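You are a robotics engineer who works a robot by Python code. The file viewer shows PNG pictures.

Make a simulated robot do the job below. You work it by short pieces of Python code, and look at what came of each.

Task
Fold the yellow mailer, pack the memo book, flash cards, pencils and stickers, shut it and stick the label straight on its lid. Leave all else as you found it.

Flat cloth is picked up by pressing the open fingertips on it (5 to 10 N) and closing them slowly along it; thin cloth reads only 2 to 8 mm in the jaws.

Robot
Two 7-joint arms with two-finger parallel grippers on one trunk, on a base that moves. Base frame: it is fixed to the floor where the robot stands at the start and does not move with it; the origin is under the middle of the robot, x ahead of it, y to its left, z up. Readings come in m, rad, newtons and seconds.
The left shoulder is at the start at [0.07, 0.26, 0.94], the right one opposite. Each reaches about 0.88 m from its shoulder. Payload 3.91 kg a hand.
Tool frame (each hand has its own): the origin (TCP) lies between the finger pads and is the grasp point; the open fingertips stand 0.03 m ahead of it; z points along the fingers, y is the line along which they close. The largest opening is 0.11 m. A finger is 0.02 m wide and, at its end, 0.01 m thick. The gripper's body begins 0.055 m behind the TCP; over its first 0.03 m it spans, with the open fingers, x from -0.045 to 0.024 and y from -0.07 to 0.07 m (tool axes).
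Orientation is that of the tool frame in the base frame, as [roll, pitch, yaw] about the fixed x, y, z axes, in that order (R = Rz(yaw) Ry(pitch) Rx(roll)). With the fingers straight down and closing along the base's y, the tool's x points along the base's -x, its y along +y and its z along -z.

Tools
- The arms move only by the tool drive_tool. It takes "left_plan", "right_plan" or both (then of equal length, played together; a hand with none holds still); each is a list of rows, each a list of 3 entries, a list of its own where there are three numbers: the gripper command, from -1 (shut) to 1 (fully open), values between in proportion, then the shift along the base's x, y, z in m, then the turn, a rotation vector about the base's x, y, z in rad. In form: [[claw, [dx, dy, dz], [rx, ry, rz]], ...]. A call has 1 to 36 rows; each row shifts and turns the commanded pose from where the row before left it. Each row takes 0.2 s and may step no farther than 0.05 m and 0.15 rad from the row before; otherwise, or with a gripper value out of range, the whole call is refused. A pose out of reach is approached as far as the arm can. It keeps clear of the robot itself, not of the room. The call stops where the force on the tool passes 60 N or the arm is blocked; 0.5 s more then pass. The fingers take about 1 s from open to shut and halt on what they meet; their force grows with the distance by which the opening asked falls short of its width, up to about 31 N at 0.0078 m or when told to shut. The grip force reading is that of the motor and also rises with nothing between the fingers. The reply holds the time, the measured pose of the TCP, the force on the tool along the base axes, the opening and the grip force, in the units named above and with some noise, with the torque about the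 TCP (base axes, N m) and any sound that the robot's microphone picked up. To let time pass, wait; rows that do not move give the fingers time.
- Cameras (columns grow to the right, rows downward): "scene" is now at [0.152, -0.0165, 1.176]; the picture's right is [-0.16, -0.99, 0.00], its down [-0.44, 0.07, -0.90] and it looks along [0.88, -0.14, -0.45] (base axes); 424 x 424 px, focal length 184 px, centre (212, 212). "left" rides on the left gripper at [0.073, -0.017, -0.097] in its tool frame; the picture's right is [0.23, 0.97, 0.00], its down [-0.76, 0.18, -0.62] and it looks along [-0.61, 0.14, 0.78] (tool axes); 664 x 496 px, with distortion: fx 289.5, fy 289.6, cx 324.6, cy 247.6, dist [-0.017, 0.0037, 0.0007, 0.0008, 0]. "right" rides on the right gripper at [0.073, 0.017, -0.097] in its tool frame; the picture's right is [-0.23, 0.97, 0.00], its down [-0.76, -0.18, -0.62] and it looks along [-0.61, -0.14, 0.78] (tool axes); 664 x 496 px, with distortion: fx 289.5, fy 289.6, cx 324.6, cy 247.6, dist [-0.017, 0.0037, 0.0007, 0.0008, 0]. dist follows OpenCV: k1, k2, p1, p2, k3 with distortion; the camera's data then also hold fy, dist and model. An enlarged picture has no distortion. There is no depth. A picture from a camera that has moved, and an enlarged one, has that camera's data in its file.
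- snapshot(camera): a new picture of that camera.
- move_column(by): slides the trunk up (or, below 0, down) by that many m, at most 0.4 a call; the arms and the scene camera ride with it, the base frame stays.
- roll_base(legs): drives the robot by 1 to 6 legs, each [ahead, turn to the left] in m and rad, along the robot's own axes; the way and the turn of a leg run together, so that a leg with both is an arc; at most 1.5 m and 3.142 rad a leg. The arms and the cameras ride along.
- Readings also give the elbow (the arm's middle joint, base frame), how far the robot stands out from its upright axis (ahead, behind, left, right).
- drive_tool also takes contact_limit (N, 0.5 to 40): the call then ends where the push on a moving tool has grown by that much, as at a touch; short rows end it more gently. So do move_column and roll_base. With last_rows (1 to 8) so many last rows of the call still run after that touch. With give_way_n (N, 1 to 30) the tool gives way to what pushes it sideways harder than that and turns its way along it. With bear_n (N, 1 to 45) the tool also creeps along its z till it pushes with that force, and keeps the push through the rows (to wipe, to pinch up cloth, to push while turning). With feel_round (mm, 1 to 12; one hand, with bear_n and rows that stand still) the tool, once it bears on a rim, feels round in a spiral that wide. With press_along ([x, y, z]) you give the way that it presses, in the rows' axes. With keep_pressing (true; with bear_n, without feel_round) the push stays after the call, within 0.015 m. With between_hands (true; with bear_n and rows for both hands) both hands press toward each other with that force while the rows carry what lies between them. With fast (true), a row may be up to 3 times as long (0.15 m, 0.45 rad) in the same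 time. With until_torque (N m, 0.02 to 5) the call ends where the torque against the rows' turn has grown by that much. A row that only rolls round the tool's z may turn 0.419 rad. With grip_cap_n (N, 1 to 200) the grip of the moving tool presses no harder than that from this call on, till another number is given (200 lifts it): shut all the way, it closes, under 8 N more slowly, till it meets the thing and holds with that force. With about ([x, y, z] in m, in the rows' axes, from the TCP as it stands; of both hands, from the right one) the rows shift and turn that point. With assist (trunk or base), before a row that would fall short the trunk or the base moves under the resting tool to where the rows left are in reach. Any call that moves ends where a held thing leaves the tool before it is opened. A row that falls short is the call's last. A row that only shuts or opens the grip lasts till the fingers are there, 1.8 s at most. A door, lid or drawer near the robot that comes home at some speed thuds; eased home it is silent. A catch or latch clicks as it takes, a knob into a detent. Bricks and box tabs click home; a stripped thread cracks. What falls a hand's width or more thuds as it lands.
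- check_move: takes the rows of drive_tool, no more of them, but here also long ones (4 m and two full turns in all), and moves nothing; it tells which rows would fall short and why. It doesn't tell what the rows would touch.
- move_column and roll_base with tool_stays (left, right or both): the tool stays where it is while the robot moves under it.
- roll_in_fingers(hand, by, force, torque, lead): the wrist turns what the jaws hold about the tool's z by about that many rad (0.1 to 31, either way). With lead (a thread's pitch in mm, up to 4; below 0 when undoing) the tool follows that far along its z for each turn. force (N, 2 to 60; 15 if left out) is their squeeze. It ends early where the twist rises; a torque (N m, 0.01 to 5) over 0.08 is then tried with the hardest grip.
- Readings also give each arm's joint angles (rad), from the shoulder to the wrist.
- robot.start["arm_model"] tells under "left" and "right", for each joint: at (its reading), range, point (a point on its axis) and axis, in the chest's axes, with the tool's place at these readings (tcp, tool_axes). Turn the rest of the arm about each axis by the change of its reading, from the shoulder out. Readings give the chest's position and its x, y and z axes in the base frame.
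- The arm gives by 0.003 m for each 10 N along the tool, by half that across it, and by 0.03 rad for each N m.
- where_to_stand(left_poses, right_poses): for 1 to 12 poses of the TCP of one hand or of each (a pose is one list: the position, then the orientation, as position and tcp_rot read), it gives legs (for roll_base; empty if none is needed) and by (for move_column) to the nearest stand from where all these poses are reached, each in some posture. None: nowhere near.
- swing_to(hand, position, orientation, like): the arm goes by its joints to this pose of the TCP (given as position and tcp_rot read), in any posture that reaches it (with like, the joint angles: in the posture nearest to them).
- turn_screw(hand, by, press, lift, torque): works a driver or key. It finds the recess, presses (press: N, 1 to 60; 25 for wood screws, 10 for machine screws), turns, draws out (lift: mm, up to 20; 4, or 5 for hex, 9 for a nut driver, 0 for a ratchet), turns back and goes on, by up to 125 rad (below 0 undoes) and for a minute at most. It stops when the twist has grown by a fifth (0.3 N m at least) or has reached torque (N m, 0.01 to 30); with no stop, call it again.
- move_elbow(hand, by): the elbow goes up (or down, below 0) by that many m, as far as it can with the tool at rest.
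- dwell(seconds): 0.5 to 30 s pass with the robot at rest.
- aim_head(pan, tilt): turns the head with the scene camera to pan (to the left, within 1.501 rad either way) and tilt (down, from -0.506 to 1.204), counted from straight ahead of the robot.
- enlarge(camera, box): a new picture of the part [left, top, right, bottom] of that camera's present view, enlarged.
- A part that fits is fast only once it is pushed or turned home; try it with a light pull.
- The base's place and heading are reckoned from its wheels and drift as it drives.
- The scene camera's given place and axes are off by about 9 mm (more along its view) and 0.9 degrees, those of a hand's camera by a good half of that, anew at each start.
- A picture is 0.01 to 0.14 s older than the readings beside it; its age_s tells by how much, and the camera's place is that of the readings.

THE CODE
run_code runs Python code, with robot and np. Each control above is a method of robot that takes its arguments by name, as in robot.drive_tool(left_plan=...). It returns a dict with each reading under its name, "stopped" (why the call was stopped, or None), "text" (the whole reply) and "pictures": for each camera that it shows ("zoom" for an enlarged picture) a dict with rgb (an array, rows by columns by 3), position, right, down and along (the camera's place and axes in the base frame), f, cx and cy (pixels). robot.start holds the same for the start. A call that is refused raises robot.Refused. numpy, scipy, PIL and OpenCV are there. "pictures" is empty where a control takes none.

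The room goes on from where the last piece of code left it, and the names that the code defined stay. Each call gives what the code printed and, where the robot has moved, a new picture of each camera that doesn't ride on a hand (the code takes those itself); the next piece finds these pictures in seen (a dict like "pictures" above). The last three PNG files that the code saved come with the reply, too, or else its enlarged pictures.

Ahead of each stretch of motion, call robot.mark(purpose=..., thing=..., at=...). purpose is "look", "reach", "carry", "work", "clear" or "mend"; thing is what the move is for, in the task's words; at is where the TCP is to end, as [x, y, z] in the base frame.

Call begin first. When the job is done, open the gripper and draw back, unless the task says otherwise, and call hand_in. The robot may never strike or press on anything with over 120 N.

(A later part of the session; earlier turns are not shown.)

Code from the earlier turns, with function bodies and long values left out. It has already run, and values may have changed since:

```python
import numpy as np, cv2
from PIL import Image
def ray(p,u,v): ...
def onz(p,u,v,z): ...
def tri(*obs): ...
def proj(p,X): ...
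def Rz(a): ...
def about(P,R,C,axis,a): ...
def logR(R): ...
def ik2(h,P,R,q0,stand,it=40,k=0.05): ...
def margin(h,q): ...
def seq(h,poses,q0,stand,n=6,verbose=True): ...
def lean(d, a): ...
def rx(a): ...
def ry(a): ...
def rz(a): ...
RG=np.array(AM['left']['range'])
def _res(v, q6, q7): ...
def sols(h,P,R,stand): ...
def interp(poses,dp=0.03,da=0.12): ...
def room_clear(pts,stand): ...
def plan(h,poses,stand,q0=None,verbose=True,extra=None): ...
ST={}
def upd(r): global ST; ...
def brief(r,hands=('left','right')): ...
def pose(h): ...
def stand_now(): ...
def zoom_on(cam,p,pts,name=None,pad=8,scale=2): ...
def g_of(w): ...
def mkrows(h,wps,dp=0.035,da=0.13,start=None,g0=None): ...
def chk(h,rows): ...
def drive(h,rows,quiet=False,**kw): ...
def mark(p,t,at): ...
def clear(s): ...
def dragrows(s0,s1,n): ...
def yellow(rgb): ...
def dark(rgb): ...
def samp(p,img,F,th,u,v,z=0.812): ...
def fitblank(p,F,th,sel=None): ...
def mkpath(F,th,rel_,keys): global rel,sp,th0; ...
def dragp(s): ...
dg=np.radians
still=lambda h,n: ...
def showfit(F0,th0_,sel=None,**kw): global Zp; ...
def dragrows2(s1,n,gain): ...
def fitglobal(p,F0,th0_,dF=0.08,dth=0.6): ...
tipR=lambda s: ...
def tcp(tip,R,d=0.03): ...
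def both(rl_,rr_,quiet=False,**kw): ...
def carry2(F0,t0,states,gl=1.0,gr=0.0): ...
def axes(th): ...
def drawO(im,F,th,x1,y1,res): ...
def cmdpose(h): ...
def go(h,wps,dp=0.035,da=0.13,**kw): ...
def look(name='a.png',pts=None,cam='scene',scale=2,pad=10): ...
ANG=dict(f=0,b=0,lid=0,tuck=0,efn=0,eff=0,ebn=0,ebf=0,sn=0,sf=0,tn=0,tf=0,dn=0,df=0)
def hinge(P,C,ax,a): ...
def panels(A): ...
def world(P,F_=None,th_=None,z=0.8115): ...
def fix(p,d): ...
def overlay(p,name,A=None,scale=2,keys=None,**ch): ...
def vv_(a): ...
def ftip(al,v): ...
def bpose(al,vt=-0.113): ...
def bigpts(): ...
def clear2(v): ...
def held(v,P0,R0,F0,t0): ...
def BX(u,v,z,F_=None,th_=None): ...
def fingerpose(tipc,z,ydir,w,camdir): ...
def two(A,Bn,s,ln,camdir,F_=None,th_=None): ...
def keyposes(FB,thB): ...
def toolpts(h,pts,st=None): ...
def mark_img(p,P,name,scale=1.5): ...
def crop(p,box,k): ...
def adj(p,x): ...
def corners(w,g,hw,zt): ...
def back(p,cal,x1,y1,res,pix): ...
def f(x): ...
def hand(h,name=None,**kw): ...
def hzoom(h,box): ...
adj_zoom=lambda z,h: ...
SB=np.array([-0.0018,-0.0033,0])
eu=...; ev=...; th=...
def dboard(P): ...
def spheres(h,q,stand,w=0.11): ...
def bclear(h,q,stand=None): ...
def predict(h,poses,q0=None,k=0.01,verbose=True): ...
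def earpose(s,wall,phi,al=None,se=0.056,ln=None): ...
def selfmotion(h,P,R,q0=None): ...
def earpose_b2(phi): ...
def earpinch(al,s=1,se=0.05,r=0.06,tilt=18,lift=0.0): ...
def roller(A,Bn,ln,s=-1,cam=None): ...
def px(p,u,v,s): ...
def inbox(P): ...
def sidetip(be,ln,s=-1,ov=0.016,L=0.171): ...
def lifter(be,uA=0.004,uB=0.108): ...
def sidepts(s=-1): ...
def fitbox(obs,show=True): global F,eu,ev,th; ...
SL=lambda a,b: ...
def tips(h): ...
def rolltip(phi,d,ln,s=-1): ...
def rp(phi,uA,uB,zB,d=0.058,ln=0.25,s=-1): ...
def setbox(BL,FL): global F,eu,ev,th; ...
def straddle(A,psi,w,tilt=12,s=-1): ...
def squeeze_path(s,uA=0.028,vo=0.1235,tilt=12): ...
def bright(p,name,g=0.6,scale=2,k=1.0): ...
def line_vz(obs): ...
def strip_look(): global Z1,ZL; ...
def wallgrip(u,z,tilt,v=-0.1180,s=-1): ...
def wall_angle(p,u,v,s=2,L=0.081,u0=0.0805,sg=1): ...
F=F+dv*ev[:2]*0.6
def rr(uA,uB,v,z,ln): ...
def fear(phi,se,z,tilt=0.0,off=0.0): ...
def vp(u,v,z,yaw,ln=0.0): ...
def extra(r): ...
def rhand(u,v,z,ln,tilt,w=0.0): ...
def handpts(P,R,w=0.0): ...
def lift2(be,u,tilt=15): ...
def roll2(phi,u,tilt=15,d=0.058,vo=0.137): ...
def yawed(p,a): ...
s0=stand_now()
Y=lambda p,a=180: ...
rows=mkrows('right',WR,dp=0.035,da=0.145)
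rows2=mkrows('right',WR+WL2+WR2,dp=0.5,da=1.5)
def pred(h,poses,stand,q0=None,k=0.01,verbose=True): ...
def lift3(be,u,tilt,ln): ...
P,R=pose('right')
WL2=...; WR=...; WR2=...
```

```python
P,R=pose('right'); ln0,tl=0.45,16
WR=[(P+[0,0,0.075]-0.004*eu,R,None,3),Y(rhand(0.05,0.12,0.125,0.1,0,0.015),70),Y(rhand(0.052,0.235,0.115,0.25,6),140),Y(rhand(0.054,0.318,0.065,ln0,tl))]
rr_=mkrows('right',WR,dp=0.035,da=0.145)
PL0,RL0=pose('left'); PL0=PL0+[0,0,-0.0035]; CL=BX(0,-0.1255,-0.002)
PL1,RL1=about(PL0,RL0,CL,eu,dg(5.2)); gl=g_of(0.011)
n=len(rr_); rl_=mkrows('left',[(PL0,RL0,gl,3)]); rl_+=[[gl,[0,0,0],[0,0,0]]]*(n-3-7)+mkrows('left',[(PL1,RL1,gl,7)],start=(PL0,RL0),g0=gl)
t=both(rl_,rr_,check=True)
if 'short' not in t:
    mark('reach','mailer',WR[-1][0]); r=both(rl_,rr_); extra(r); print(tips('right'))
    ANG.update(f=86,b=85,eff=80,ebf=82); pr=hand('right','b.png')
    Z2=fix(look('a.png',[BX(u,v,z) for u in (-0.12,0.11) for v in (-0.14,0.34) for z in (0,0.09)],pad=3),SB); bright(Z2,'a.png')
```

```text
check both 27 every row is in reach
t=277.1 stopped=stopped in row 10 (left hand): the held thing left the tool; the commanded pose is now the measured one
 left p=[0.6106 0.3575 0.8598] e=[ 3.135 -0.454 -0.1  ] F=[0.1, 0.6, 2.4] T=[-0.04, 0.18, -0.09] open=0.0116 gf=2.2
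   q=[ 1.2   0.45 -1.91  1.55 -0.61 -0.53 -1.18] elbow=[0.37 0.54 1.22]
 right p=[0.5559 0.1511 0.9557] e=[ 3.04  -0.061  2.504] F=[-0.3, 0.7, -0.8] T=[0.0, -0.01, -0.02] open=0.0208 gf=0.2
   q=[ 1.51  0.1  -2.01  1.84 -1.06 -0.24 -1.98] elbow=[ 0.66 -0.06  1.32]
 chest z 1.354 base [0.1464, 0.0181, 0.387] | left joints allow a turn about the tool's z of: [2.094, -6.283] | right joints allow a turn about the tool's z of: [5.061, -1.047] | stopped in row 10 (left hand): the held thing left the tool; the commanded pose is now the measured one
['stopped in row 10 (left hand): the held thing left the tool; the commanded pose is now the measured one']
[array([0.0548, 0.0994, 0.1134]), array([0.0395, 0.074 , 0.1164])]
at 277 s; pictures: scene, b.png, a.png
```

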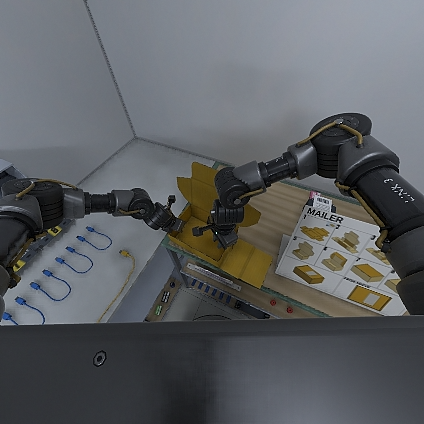

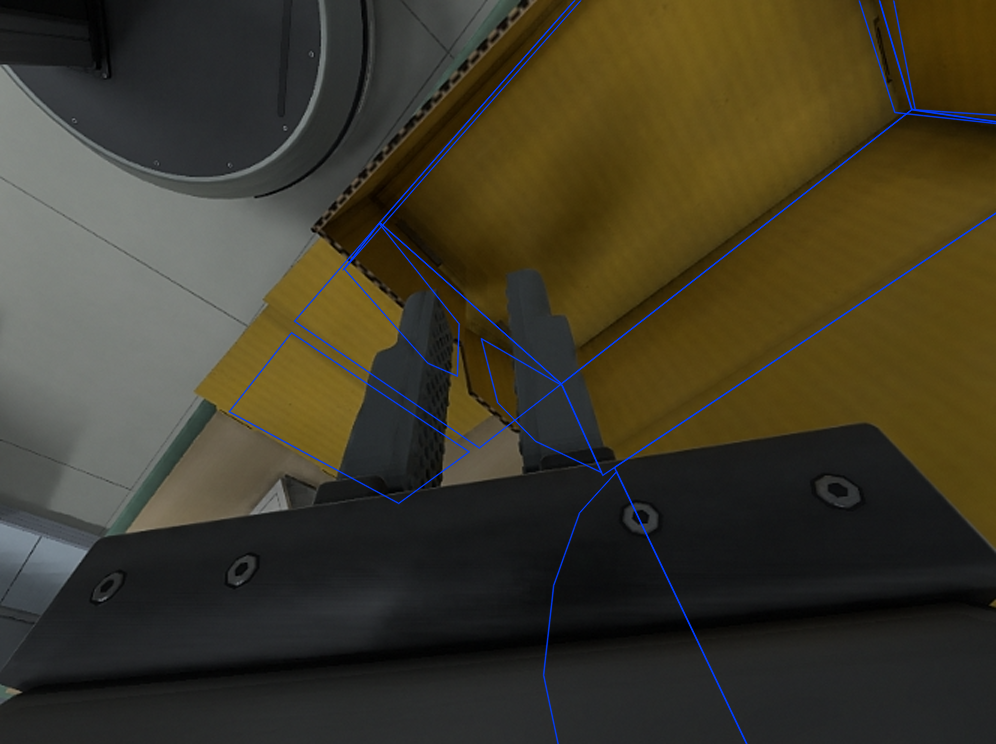

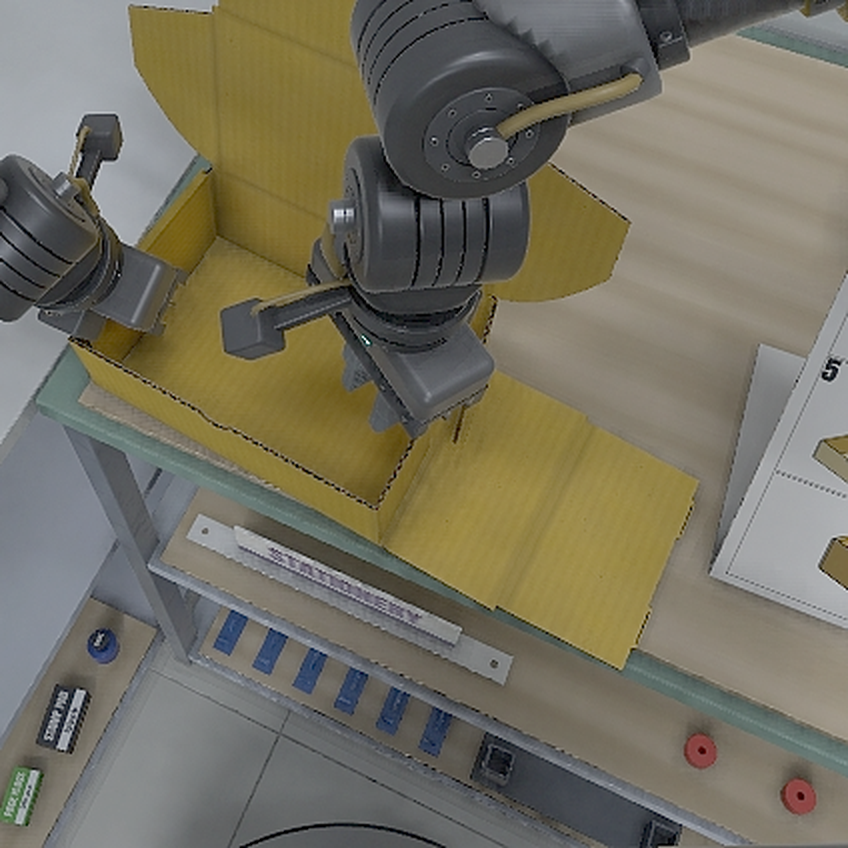

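```python
mark('reach','mailer',WR[-1][0])
PL0,RL0=pose('left'); PL0b=PL0+[0,0,-0.0015]
r=drive('left',[[-1,[0,0,-0.0015],[0,0,0]]]+[[-1,[0,0,0],[0,0,0]]]*2,quiet=True,grip_cap_n=7); brief(r,('left',))
WR=WR[1:]; rr_=mkrows('right',WR,dp=0.035,da=0.145)
PL1,RL1=about(PL0b,RL0,CL,eu,dg(5.2)); n=len(rr_)
rl_=[[-1,[0,0,0],[0,0,0]]]*(n-8)+mkrows('left',[(PL1,RL1,-1,8)],start=(PL0b,RL0),g0=-1)
t=both(rl_,rr_,check=True)
if 'short' not in t:
    r=both(rl_,rr_); extra(r); print(tips('right'))
    pr=hand('right','b.png')
    Z2=fix(look('a.png',[BX(u,v,z) for u in (-0.12,0.11) for v in (-0.14,0.34) for z in (0,0.09)],pad=3),SB); bright(Z2,'a.png')
```

```text
t=277.8 stopped=None
 left p=[0.6105 0.3572 0.8598] e=[ 3.135 -0.454 -0.1  ] F=[-1.4, -0.1, 5.3] T=[-0.19, 0.14, -0.19] open=0.0109 gf=5.6
   q=[ 1.2   0.45 -1.91  1.54 -0.61 -0.53 -1.18] elbow=[0.37 0.54 1.22]
 chest z 1.354 base [0.1464, 0.0181, 0.387] | left joints allow a turn about the tool's z of: [2.094, -6.283]
check both 19 every row is in reach
t=282.9 stopped=None
 left p=[0.61   0.3628 0.86  ] e=[ 3.042 -0.449 -0.062] F=[0.2, -0.8, 3.4] T=[0.12, 0.09, 0.01] open=0.0100 gf=4.8
   q=[ 1.18  0.48 -1.89  1.52 -0.56 -0.43 -1.22] elbow=[0.35 0.55 1.22]
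 right p=[ 0.5153 -0.0861  0.9024] e=[-2.69  -0.277 -0.097] F=[-0.1, 0.2, 0.3] T=[-0.02, 0.0, 0.05] open=0.0000 gf=24.2
   q=[ 0.55  1.06 -1.65  2.35 -0.02 -1.01 -1.03] elbow=[ 0.53 -0.45  1.17]
 chest z 1.356 base [0.1464, 0.0181, 0.387] | left joints allow a turn about the tool's z of: [2.094, -5.934] | right joints allow a turn about the tool's z of: [4.014, -1.92]
[]
[array([0.0568, 0.3132, 0.0673]), array([0.0557, 0.3213, 0.0635])]
at 283 s; pictures: scene, b.png, a.png
```

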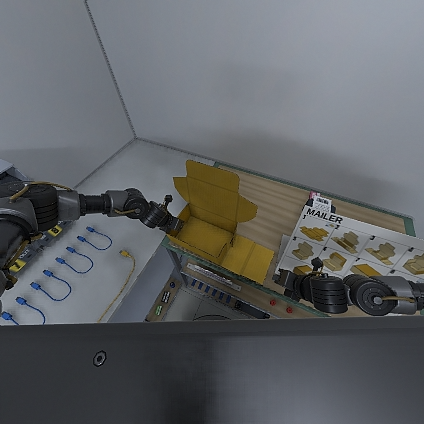

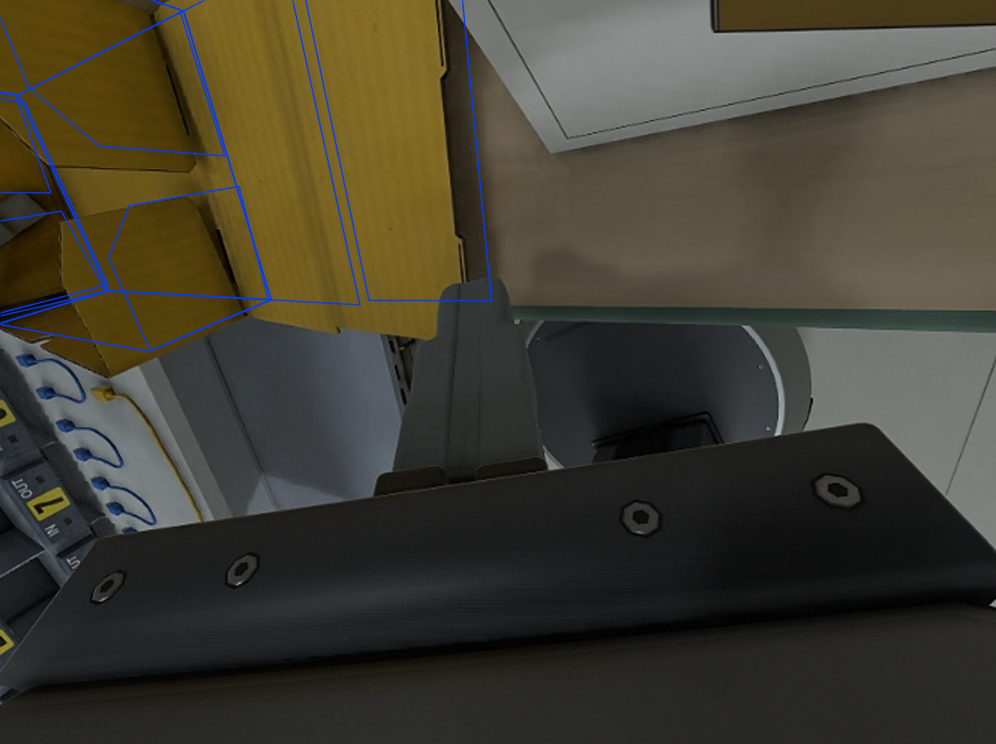

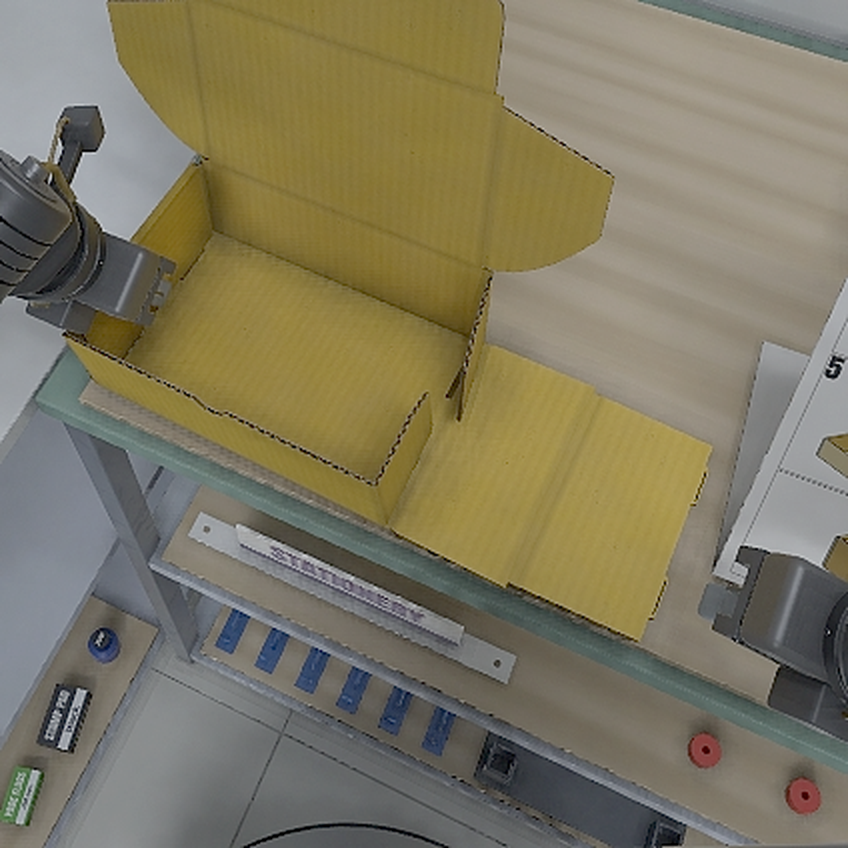

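```python
for k,(a,b) in {'tip front':((436,339),(640,638)),'tab back end':((459,238),(668,578)),'back tab front end':((446,78),(698,507)),'crease front':((339,333),(508,587)),'floor FR':((245,314),(389,526)),'front ear top':((62,222),(428,394)),'front wall top R':((107,377),(376,486)),'back ear tip low':((195,170),(459,420))}.items():
    P,e=tri(px(pr,*a,1.5),px(Z2,*b,2)); print(k,np.round(inbox(P),4),np.round(e,4))
```

```text
tip front [0.0815 0.2853 0.0408] [0.0044 0.0044]
tab back end [0.0386 0.2936 0.0317] [0. 0.]
back tab front end [-0.0143  0.2971  0.0336] [0.0001 0.0001]
crease front [0.0876 0.2052 0.0249] [0. 0.]
floor FR [0.0836 0.1196 0.0209] [0.0011 0.0011]
front ear top [0.0171 0.1132 0.0885] [0.0006 0.0006]
front wall top R [0.0923 0.112  0.0996] [0.0003 0.0003]
back ear tip low [-0.0014  0.1323  0.0302] [0.0003 0.0003]
at 283 s; pictures: none, as the robot has not moved
```

```python
def yawbox(deg,about_uv):
    global F,th,eu,ev
    C=BX(*about_uv,0)[:2]; F=C+Rz(dg(deg))[:2,:2]@(F-C); th+=dg(deg); eu,ev=axes(th)
yawbox(-1.6,(0,-0.12)); print(F,np.degrees(th),tips('right'))
def lift3(be,u,tilt,ln):
    ov=np.interp(be,[8,45],[0.016,0.02]); v,z=sidetip(be,ln,1,ov=ov,L=0.175); return Y(rhand(u,v+0.002,z,ln,tilt))
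WA=[Y(rhand(0.042,0.316,0.024,ln0,tl)),Y(rhand(0.042,0.309,0.012,ln0,tl)),Y(rhand(0.042,0.2975,0.011,ln0,tl))]
WB=[lift3(*a) for a in ((15,0.042,tl,ln0),(22,0.042,13,0.43),(32,0.041,10,0.38),(45,0.040,8,0.32))]
print([round(float(dboard(handpts(p[0],p[1])).min()),3) for p in WA+WB],[np.round(inbox(p[0]+0.03*p[1][:,2]),4) for p in WB])
ra=mkrows('right',WA,dp=0.015); rb=mkrows('right',WB,dp=0.011,da=0.06,start=WA[-1][:2],g0=-1)
PL2,RL2=about(PL0b+[0,0,-0.004],RL0,CL,eu,dg(-0.5))
rl_=[[-1,[0,0,0],[0,0,0]]]*len(ra)+mkrows('left',[(PL2,RL2,-1,5)],start=(PL1,RL1),g0=-1)
t=both(rl_,ra+rb,check=True)
if 'short' not in t:
    mark('work','mailer',WB[-1][0]); r=both(rl_,ra+rb); extra(r); print(tips('right'))
    ANG.update(sf=45,eff=90); pr=hand('right','b.png')
    Z2=fix(look('a.png',[BX(u,v,z) for u in (-0.12,0.11) for v in (-0.14,0.3) for z in (0,0.12)],pad=3),SB); overlay(Z2,'a.png')
```

```text
[0.6086 0.2365] -187.4035261532618 [array([0.0447, 0.3146, 0.0673]), array([0.0433, 0.3227, 0.0635])]
[0.024, 0.023, 0.023, 0.029, 0.033, 0.039, 0.047] [array([0.042 , 0.2921, 0.0244]), array([0.042 , 0.2856, 0.0441]), array([0.041 , 0.2726, 0.0705]), array([0.04  , 0.249 , 0.1006])]
check both 16 every row is in reach
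t=286.6 stopped=None
 left p=[0.6113 0.36   0.8585] e=[-3.139 -0.443 -0.102] F=[-1.2, 4.9, 10.8] T=[-0.08, 0.38, -0.13] open=0.0101 gf=5.1
   q=[ 1.2   0.44 -1.91  1.53 -0.63 -0.53 -1.18] elbow=[0.37 0.54 1.22]
 right p=[ 0.5324 -0.013   0.9398] e=[-2.824 -0.138 -0.131] F=[-0.9, -0.8, 0.8] T=[-0.04, 0.01, -0.01] open=0.0000 gf=24.1
   q=[ 1.19  0.61 -1.86  2.37 -1.21 -0.88  0.54] elbow=[ 0.66 -0.26  1.23]
 chest z 1.354 base [0.1464, 0.0181, 0.387] | left joints allow a turn about the tool's z of: [2.094, -6.283] | right joints allow a turn about the tool's z of: [2.443, -3.491]
[]
[array([0.0397, 0.2436, 0.102 ]), array([0.0393, 0.2522, 0.0992])]
at 287 s; pictures: scene, b.png, a.png
```

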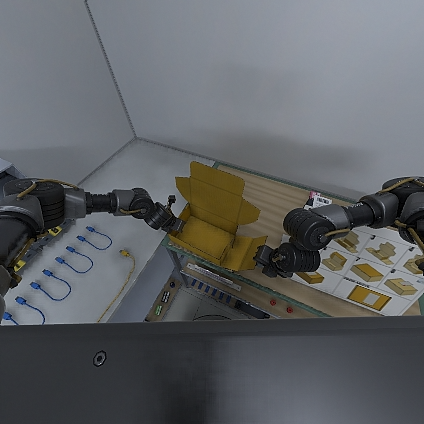

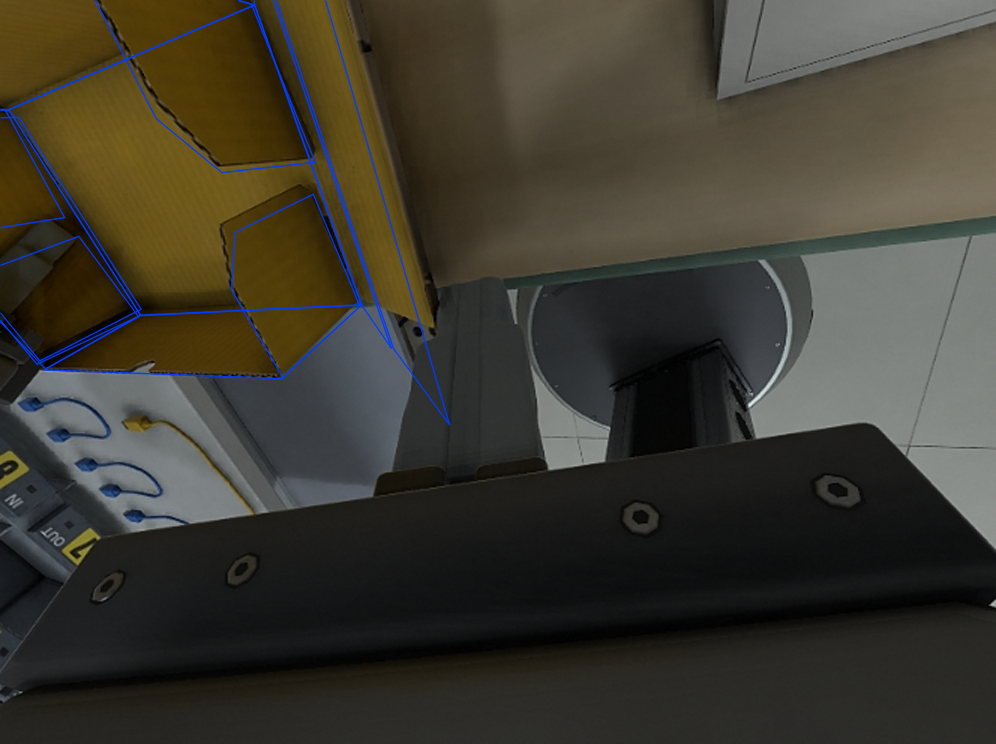

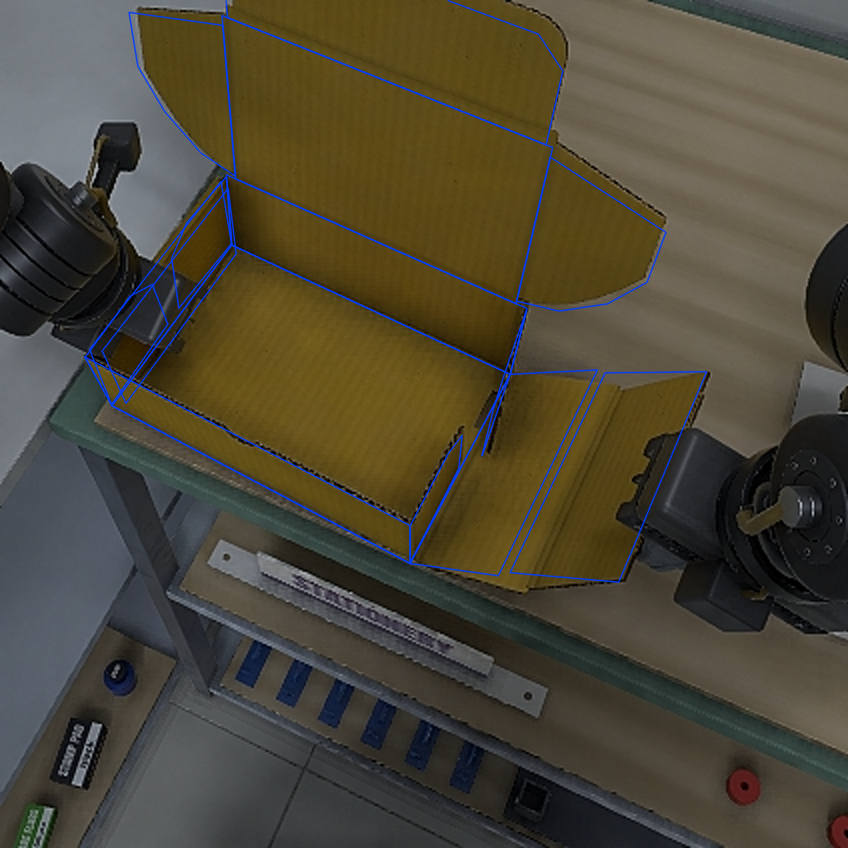

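```python
ZA=hzoom('right',[130,0,310,240]); bright(ZA,'a.png',g=0.6,k=1.3,scale=1.8)
ZB_=hzoom('right',[250,160,350,240]); bright(ZB_,'b.png',g=0.6,k=1.3,scale=1.3)
Z1=fix(look('c.png',[BX(u,v,z) for u in (-0.09,0.09) for v in (0.1,0.26) for z in (0.0,0.1)],pad=2),SB); bright(Z1,'c.png')
```

```text
at 287 s; pictures: a.png, b.png, c.png
```

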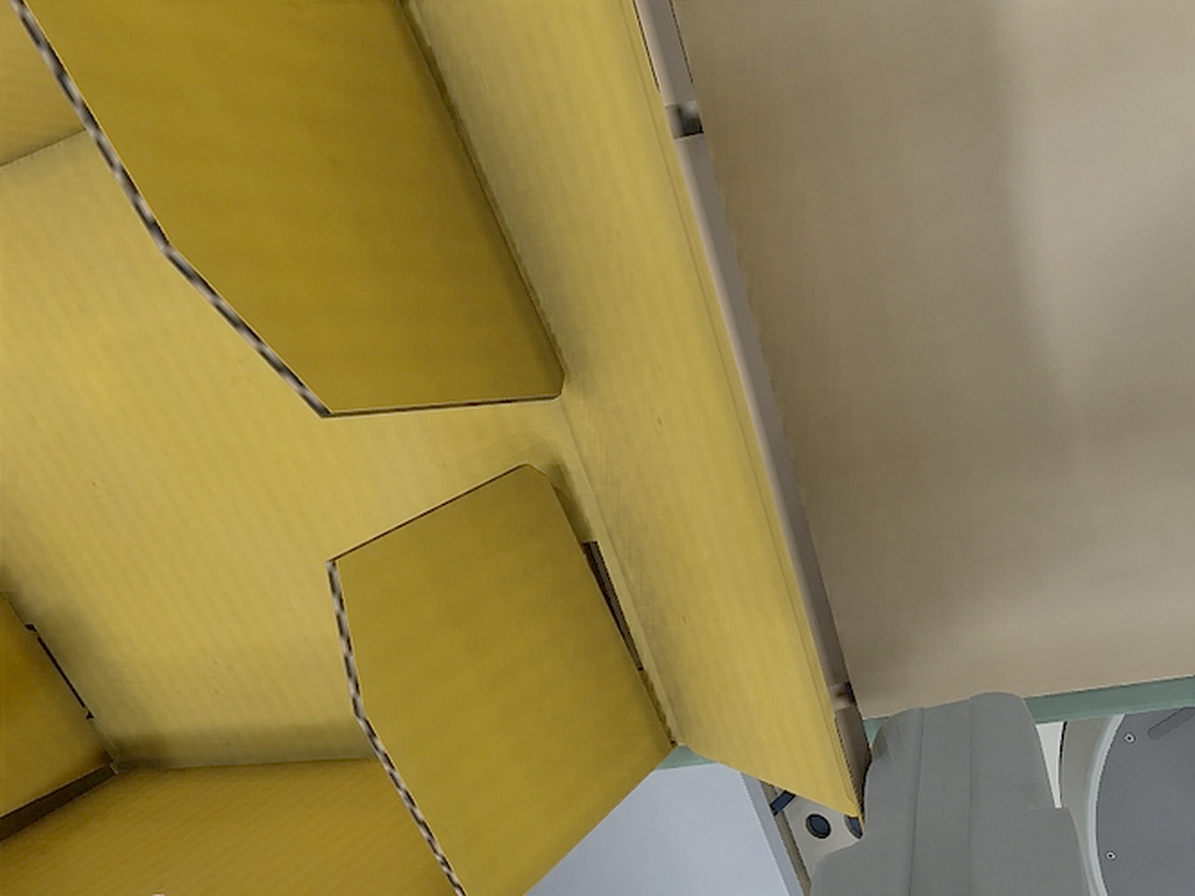

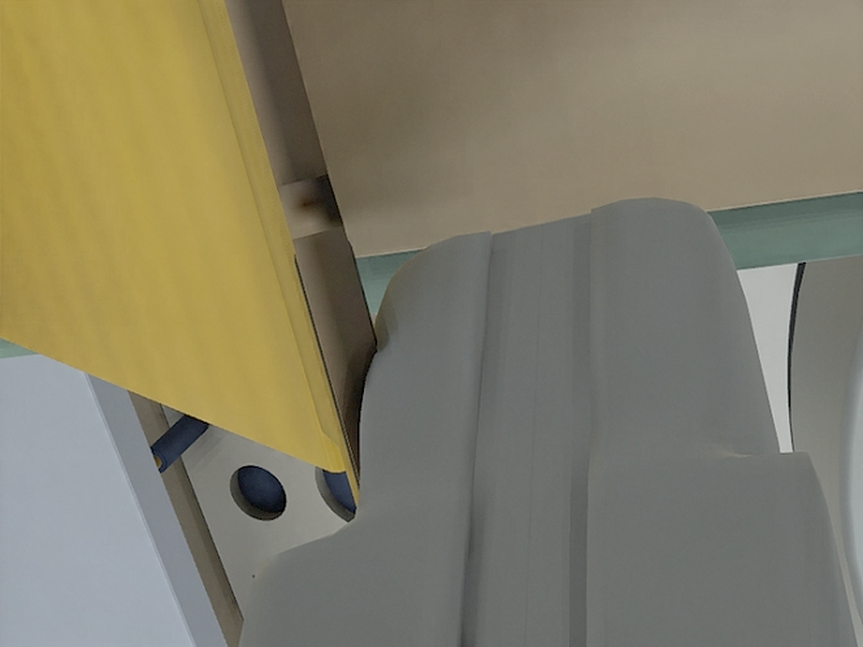

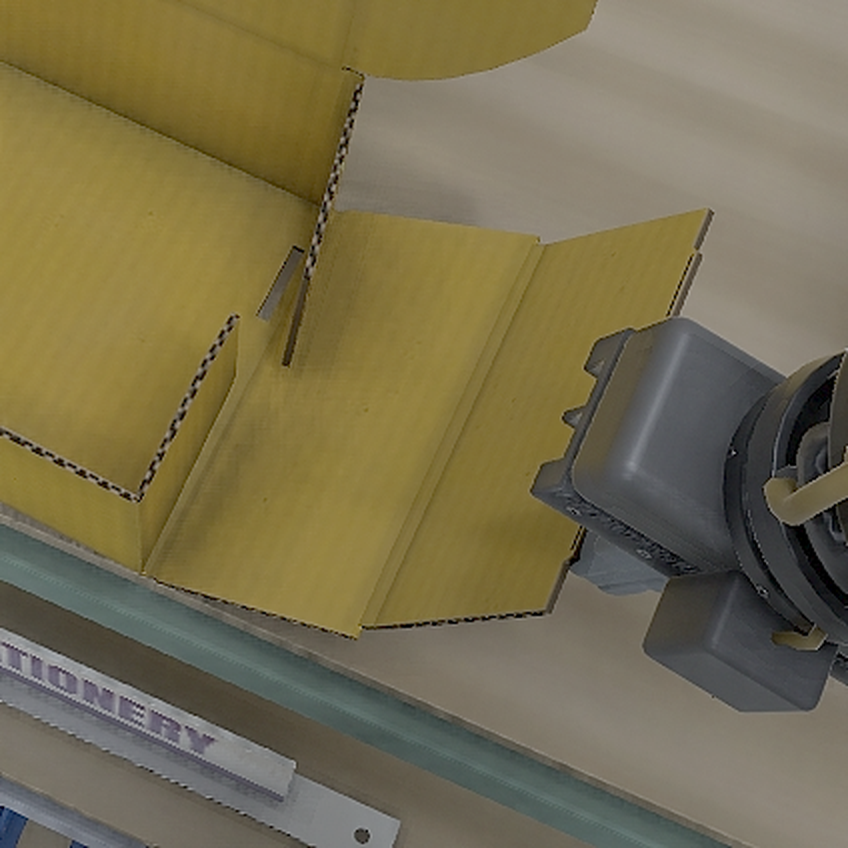

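```python
def on_u(p,u,v,s,u0):
    o,d=ray(*px(p,u,v,s)); o=inbox(o); d=np.r_[d@eu,d@ev,d[2]]; return np.round(o+d*(u0-o[0])/d[0],4)
def on_arc(p,u,v,s,C,L):
    o,d=ray(*px(p,u,v,s)); o=inbox(o); d=np.r_[d@eu,d@ev,d[2]]
    t=np.arange(0.3,1.2,0.0002); Q=o+t[:,None]*d; e=np.abs(np.hypot(Q[:,1]-C[0],Q[:,2]-C[1])-L); e[Q[:,2]<C[1]-0.01]=9
    k=np.where((e[1:-1]<e[:-2])&(e[1:-1]<=e[2:])&(e[1:-1]<0.002))[0]+1
    return [(np.round(Q[j],4),round(float(np.degrees(np.arctan2(Q[j,2]-C[1],Q[j,1]-C[0]))),1)) for j in k]
print('crease base',on_u(Z1,150,577,2,0.079),np.round(inbox(onz(*px(Z1,150,577,2),0.812)),4),np.round(inbox(onz(*px(Z1,335,210,2),0.812)),4))
print('outer top f',on_u(Z1,357,636,2,0.081),'b',on_u(Z1,538,237,2,-0.079))
print('tip f',on_u(Z1,550,612,2,0.075),'b',on_u(Z1,710,210,2,-0.073))
print(on_arc(Z1,357,636,2,(0.1215,0),0.082),on_arc(Z1,538,237,2,(0.1215,0),0.082))
print(np.round(tri(px(ZA,563,385,1.8),px(Z1,287,362,2))[0],4), inbox(tri(px(ZA,563,385,1.8),px(Z1,287,362,2))[0]), inbox(tri(px(ZA,850,700,1.8),px(Z1,590,525,2))[0]))
```

```text
crease base [0.079  0.1251 0.0098] [0.0761 0.124  0.001 ] [-0.0815  0.1214  0.001 ]
outer top f [0.081  0.1952 0.0583] b [-0.079   0.1939  0.0498]
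tip f [0.075  0.2414 0.1312] b [-0.073   0.2401  0.1201]
[(array([0.0737, 0.1946, 0.0373]), 27.0)] [(array([-0.0851,  0.1936,  0.0392]), 28.5)]
[0.6039 0.1033 0.8219] [-0.0125  0.1328  0.0109] [0.0306 0.2402 0.1031]
at 287 s; pictures: none, as the robot has not moved
```

```python
def corner(v,z,u,ln,tilt,w=0.0):
    """pose with the inner finger's leading corner at (v,z)"""
    h=w/2+0.009; return Y(rhand(u,v+h*np.cos(ln),z-h*np.sin(ln),ln,tilt,w))
W=[corner(0.216,0.105,0.04,0.36,8),corner(0.204,0.084,0.038,0.4,8),corner(0.198,0.062,0.036,0.42,8),corner(0.189,0.058,0.036,0.42,8)]
rr_=mkrows('right',W,dp=0.007,da=0.06)+still('right',1)
rl_=[[-1,[0,0,-0.001],[0,0,0]]]*3
t=both(rl_,rr_,check=True)
if 'short' not in t:
    mark('work','mailer',W[-1][0]); r=both(rl_,rr_); extra(r); print(tips('right'))
    pr=hand('right','b.png')
    Z1=fix(look('c.png',[BX(u,v,z) for u in (-0.1,0.1) for v in (-0.13,0.24) for z in (0.0,0.1)],pad=2),SB); bright(Z1,'c.png')
```

```text
check both 15 every row is in reach
t=290.6 stopped=None
 left p=[0.6108 0.3602 0.8576] e=[-3.138 -0.435 -0.1  ] F=[-3.0, 4.0, 16.3] T=[-0.08, 1.01, -0.11] open=0.0101 gf=5.1
   q=[ 1.2   0.44 -1.9   1.52 -0.64 -0.52 -1.18] elbow=[0.37 0.53 1.22]
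 right p=[0.5412 0.0328 0.892 ] e=[-2.721 -0.146 -0.127] F=[-0.7, -0.5, 0.9] T=[0.02, -0.05, 0.0] open=0.0000 gf=24.1
   q=[ 0.96  0.65 -1.73  2.15 -0.82 -0.92 -0.02] elbow=[ 0.63 -0.29  1.17]
 chest z 1.354 base [0.1464, 0.0181, 0.387] | left joints allow a turn about the tool's z of: [2.094, -6.283] | right joints allow a turn about the tool's z of: [3.142, -3.142]
[]
[array([0.0369, 0.1944, 0.0557]), array([0.0364, 0.2026, 0.0521])]
at 291 s; pictures: scene, b.png, c.png
```

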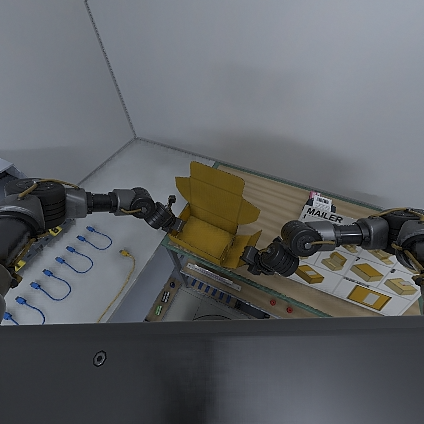

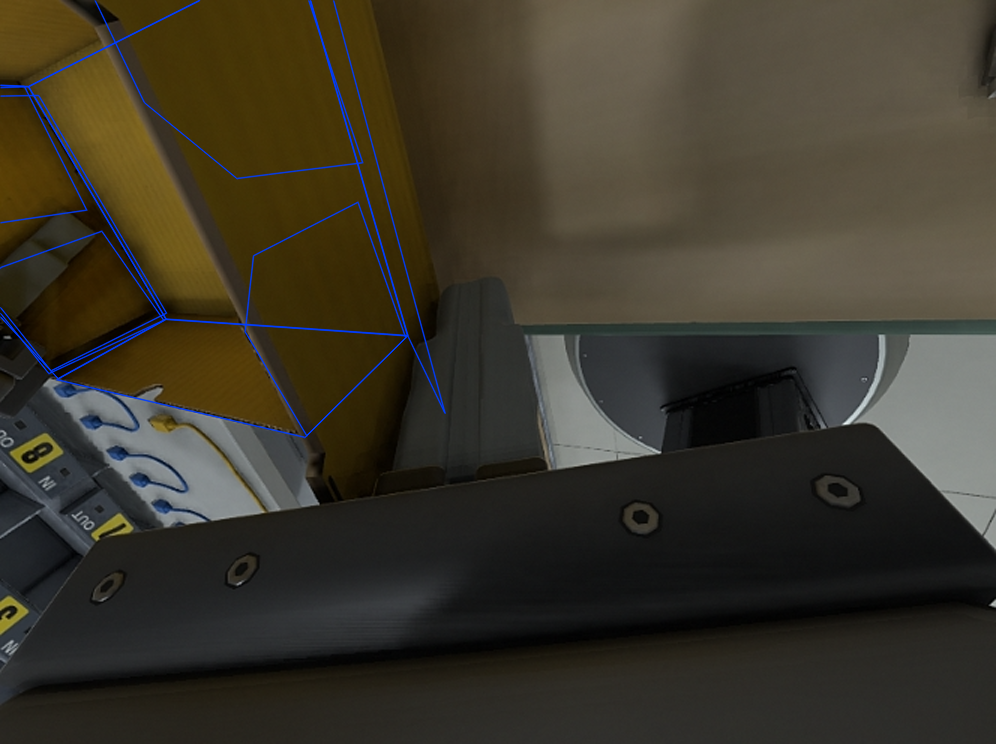

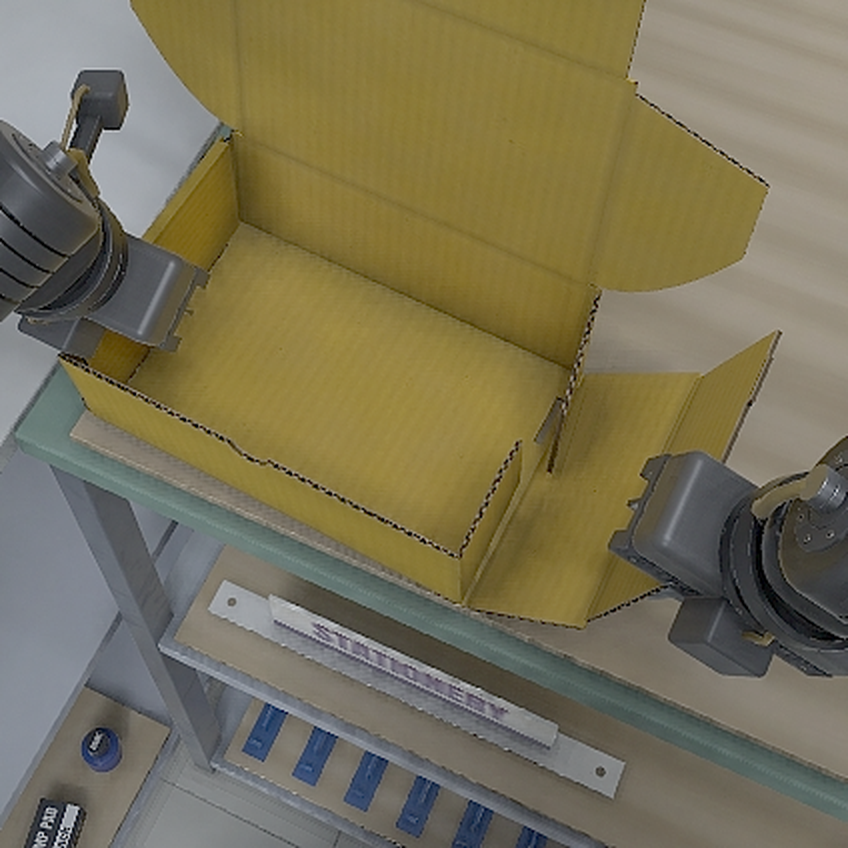

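```python
a=on_arc(Z1,584,626,2,(0.1215,0),0.082); b=on_arc(Z1,698,374,2,(0.1215,0),0.082); print(a,b)
print('tip b',on_u(Z1,779,332,2,-0.078),on_arc(Z1,779,332,2,b[0][0][1:],0.089))
print('crease base',np.round(inbox(onz(*px(Z1,468,606,2),0.812)),4),np.round(inbox(onz(*px(Z1,582,372,2),0.812)),4), 'ear tip',on_u(Z1,551,470,2,-0.012))
```

```text
[(array([0.0731, 0.1856, 0.0511]), 38.6)] [(array([-0.0836,  0.1834,  0.0537]), 41.0)]
tip b [-0.078   0.2138  0.133 ] [(array([-0.0751,  0.2138,  0.1374]), 70.0)]
crease base [0.0749 0.1246 0.001 ] [-0.0831  0.12    0.001 ] ear tip [-0.012   0.1317  0.0129]
at 291 s; pictures: none, as the robot has not moved
```

```python
W=[corner(0.182,0.097,0.034,0.36,9),corner(0.153,0.124,0.028,0.28,11),corner(0.118,0.135,0.020,0.22,13,0.004),corner(0.090,0.136,0.014,0.16,15,0.032),Y(roll2(50,0.010,17))]
print([np.round(inbox(p[0]+0.03*p[1][:,2]),3) for p in W],[round((p[2]+1)*0.055,3) for p in W])
rr_=mkrows('right',W,dp=0.011,da=0.06); t=chk('right',rr_)
if 'short' not in t:
    mark('work','mailer',W[-1][0]); r=drive('right',rr_,quiet=True); brief(r); extra(r); print(tips('right'))
    ANG.update(sf=90,tf=50,ebf=90); pr=hand('right','b.png')
    Z1=fix(look('c.png',[BX(u,v,z) for u in (-0.1,0.1) for v in (-0.13,0.2) for z in (0.0,0.14)],pad=2),SB); overlay(Z1,'c.png')
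```

```text
[array([0.034, 0.19 , 0.094]), array([0.028, 0.162, 0.122]), array([0.02 , 0.129, 0.133]), array([0.014, 0.115, 0.132]), array([0.01 , 0.108, 0.125])] [0.0, 0.0, 0.004, 0.032, 0.049]
check right 16 : every row is in reach
t=294.3 stopped=None
 left p=[0.6108 0.3601 0.8574] e=[-3.14  -0.435 -0.1  ] F=[-1.5, 3.9, 15.2] T=[0.02, 0.79, -0.16] open=0.0100 gf=5.0
   q=[ 1.19  0.44 -1.9   1.52 -0.64 -0.52 -1.18] elbow=[0.37 0.53 1.22]
 right p=[0.5758 0.1302 0.9657] e=[-3.031 -0.297 -0.131] F=[-1.9, -0.2, 1.0] T=[0.03, 0.01, 0.05] open=0.0492 gf=0.0
   q=[ 1.56 -0.01 -2.1   1.94 -1.24 -0.47  0.89] elbow=[ 0.65 -0.02  1.33]
 chest z 1.354 base [0.1464, 0.0182, 0.387] | right joints allow a turn about the tool's z of: [2.094, -4.014]
[]
[array([0.011 , 0.0774, 0.1293]), array([0.0092, 0.1353, 0.1231])]
at 294 s; pictures: scene, b.png, c.png
```

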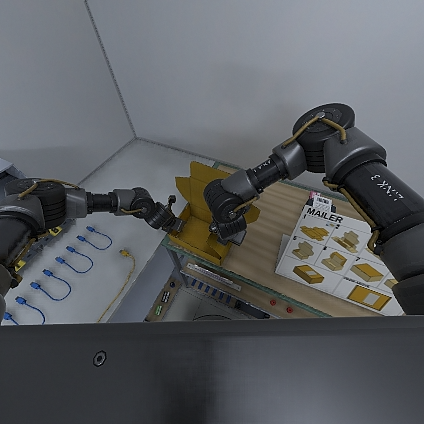

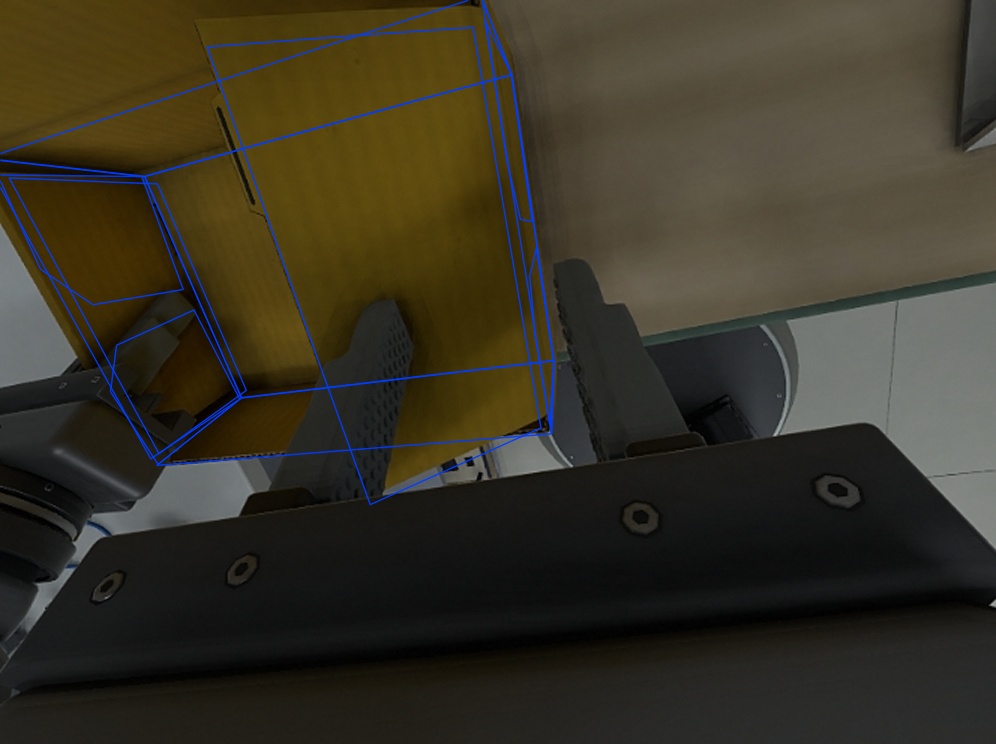

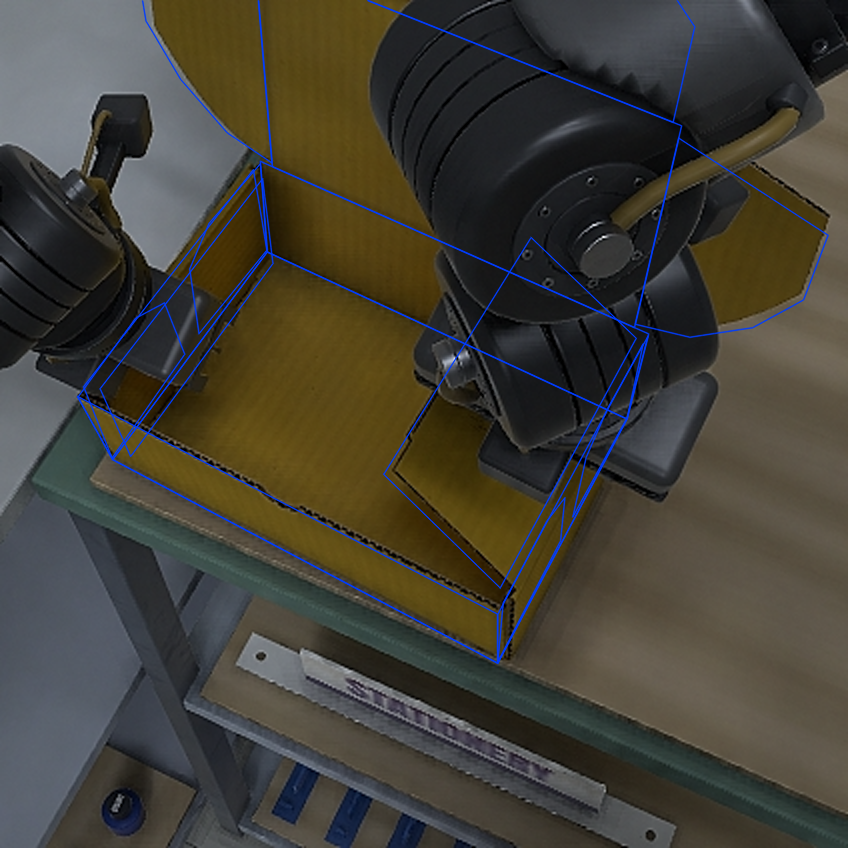

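```python
ZA=hzoom('right',[290,0,410,310]); bright(ZA,'a.png',g=0.6,k=1.8,scale=2)
print(tips('left'),np.round(inbox(ZA['position']),4))
im=np.array(Image.open('a.png'))
for v,z,c in ((0.119,0.082,(255,0,0)),(0.125,0.082,(0,255,0)),(0.119,-0.001,(0,0,255)),(0.125,-0.001,(0,255,255))):
    for u in np.arange(-0.08,0.081,0.02):
        x,y=(proj(ZA,BX(u,v,z)[None])[0]+0.5)*2-0.5; cv2.circle(im,(int(x),int(y)),2,c,-1)
Image.fromarray(im).save('a.png')
```

```text
[array([ 0.0014, -0.1327,  0.0192]), array([ 0.0008, -0.1137,  0.0192])] [-0.0232  0.1389  0.2605]
at 294 s; pictures: a.png
```

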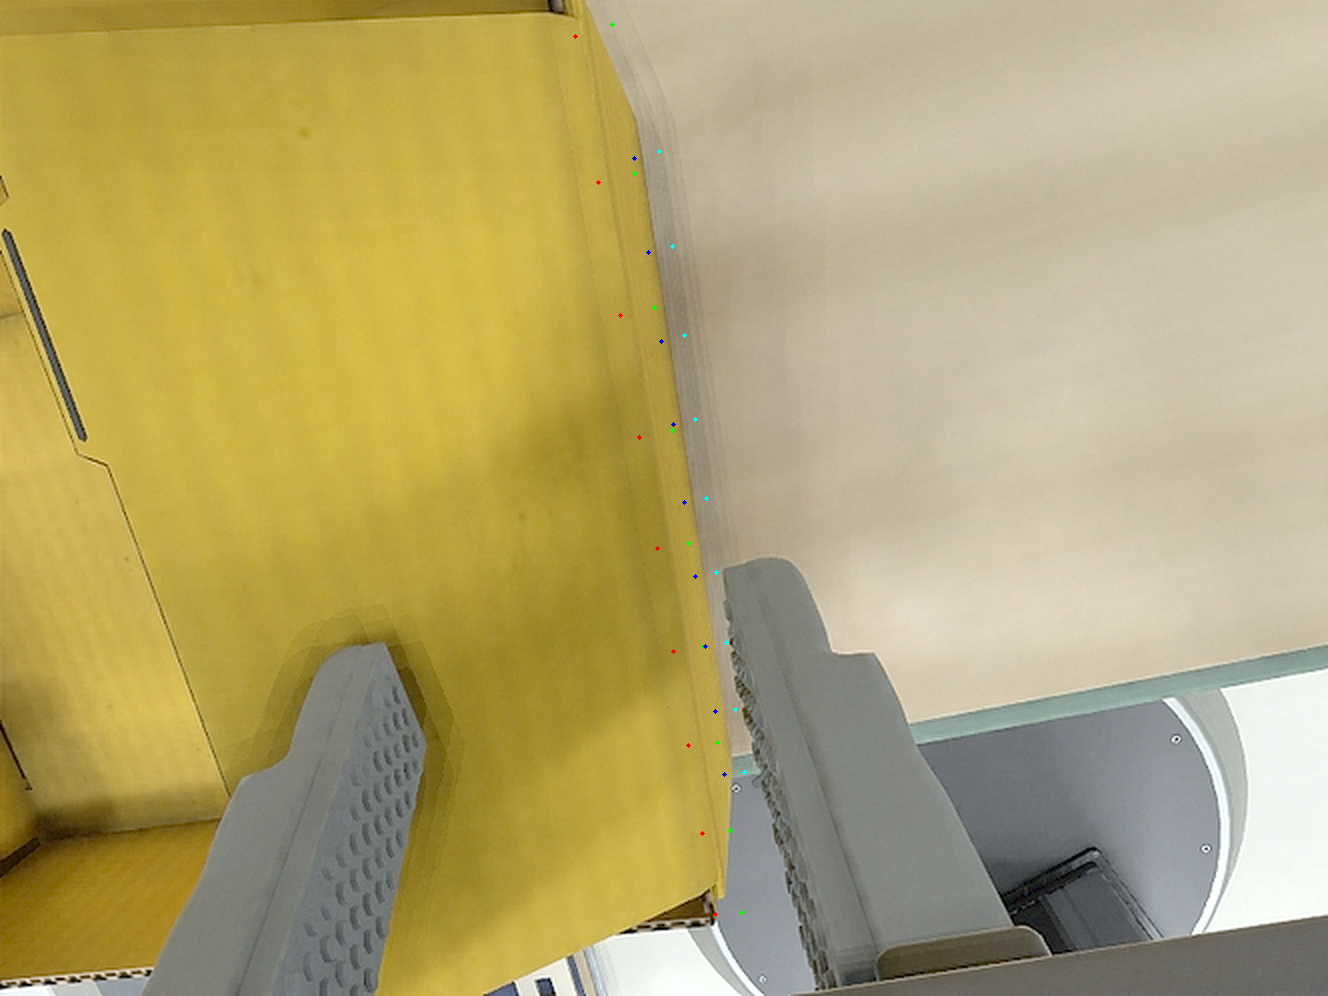

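```python
def strad_r(vp,z,u,tilt,vo=0.1225):
    vin=0.1197-vp; return Y(rhand(u,(vo+vin)/2,z,0,tilt,vo-vin))
W=[Y(roll2(70,0.005,19,vo=0.134)),Y(roll2(90,0.0,21,vo=0.132)),strad_r(0.052,0.074,-0.004,23,0.126),strad_r(0.048,0.059,-0.007,25,0.124)+(2,),strad_r(0.041,0.046,-0.008,26,0.123)+(2,),strad_r(0.028,0.034,-0.008,26)+(2,),strad_r(0.016,0.029,-0.008,26,0.122)+(2,),strad_r(0.0095,0.028,-0.008,26,0.1215)+(2,)]
W.append((W[-1][0]+0.0003*ev,W[-1][1],-1,1))
rr_=mkrows('right',W,dp=0.011,da=0.07); rr_+=[[-1,[0,0,0],[0,0,0]]]*2; t=chk('right',rr_)
if 'short' not in t:
    mark('work','mailer',W[-1][0]); r=drive('right',rr_,quiet=True,grip_cap_n=8); brief(r); extra(r); print(tips('right'))
    ANG.update(tf=180); pr=hand('right','b.png'); pl=hand('left','a.png')
    Z1=fix(look('c.png',[BX(u,v,z) for u in (-0.1,0.1) for v in (-0.13,0.2) for z in (0.0,0.14)],pad=2),SB); bright(Z1,'c.png')
```

```text
check right 19 : every row is in reach
t=299.2 stopped=None
 left p=[0.6109 0.356  0.858 ] e=[ 3.138 -0.433 -0.107] F=[-0.9, -2.2, 13.9] T=[0.0, 1.07, -0.09] open=0.0101 gf=5.3
   q=[ 1.2   0.44 -1.9   1.52 -0.64 -0.52 -1.18] elbow=[0.37 0.54 1.21]
 right p=[0.5886 0.1223 0.866 ] e=[-3.129 -0.45  -0.141] F=[0.3, 5.9, 1.5] T=[0.34, -0.11, 0.06] open=0.0230 gf=6.4
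   q=[ 1.36 -0.15 -2.29  1.63 -1.24 -0.57  0.86] elbow=[0.61 0.01 1.25]
 chest z 1.354 base [0.1464, 0.0182, 0.387] | right joints allow a turn about the tool's z of: [2.269, -4.014]
[]
[array([-0.008 ,  0.0996,  0.0282]), array([-0.0078,  0.1316,  0.0278])]
at 299 s; pictures: scene, b.png, a.png, c.png
```

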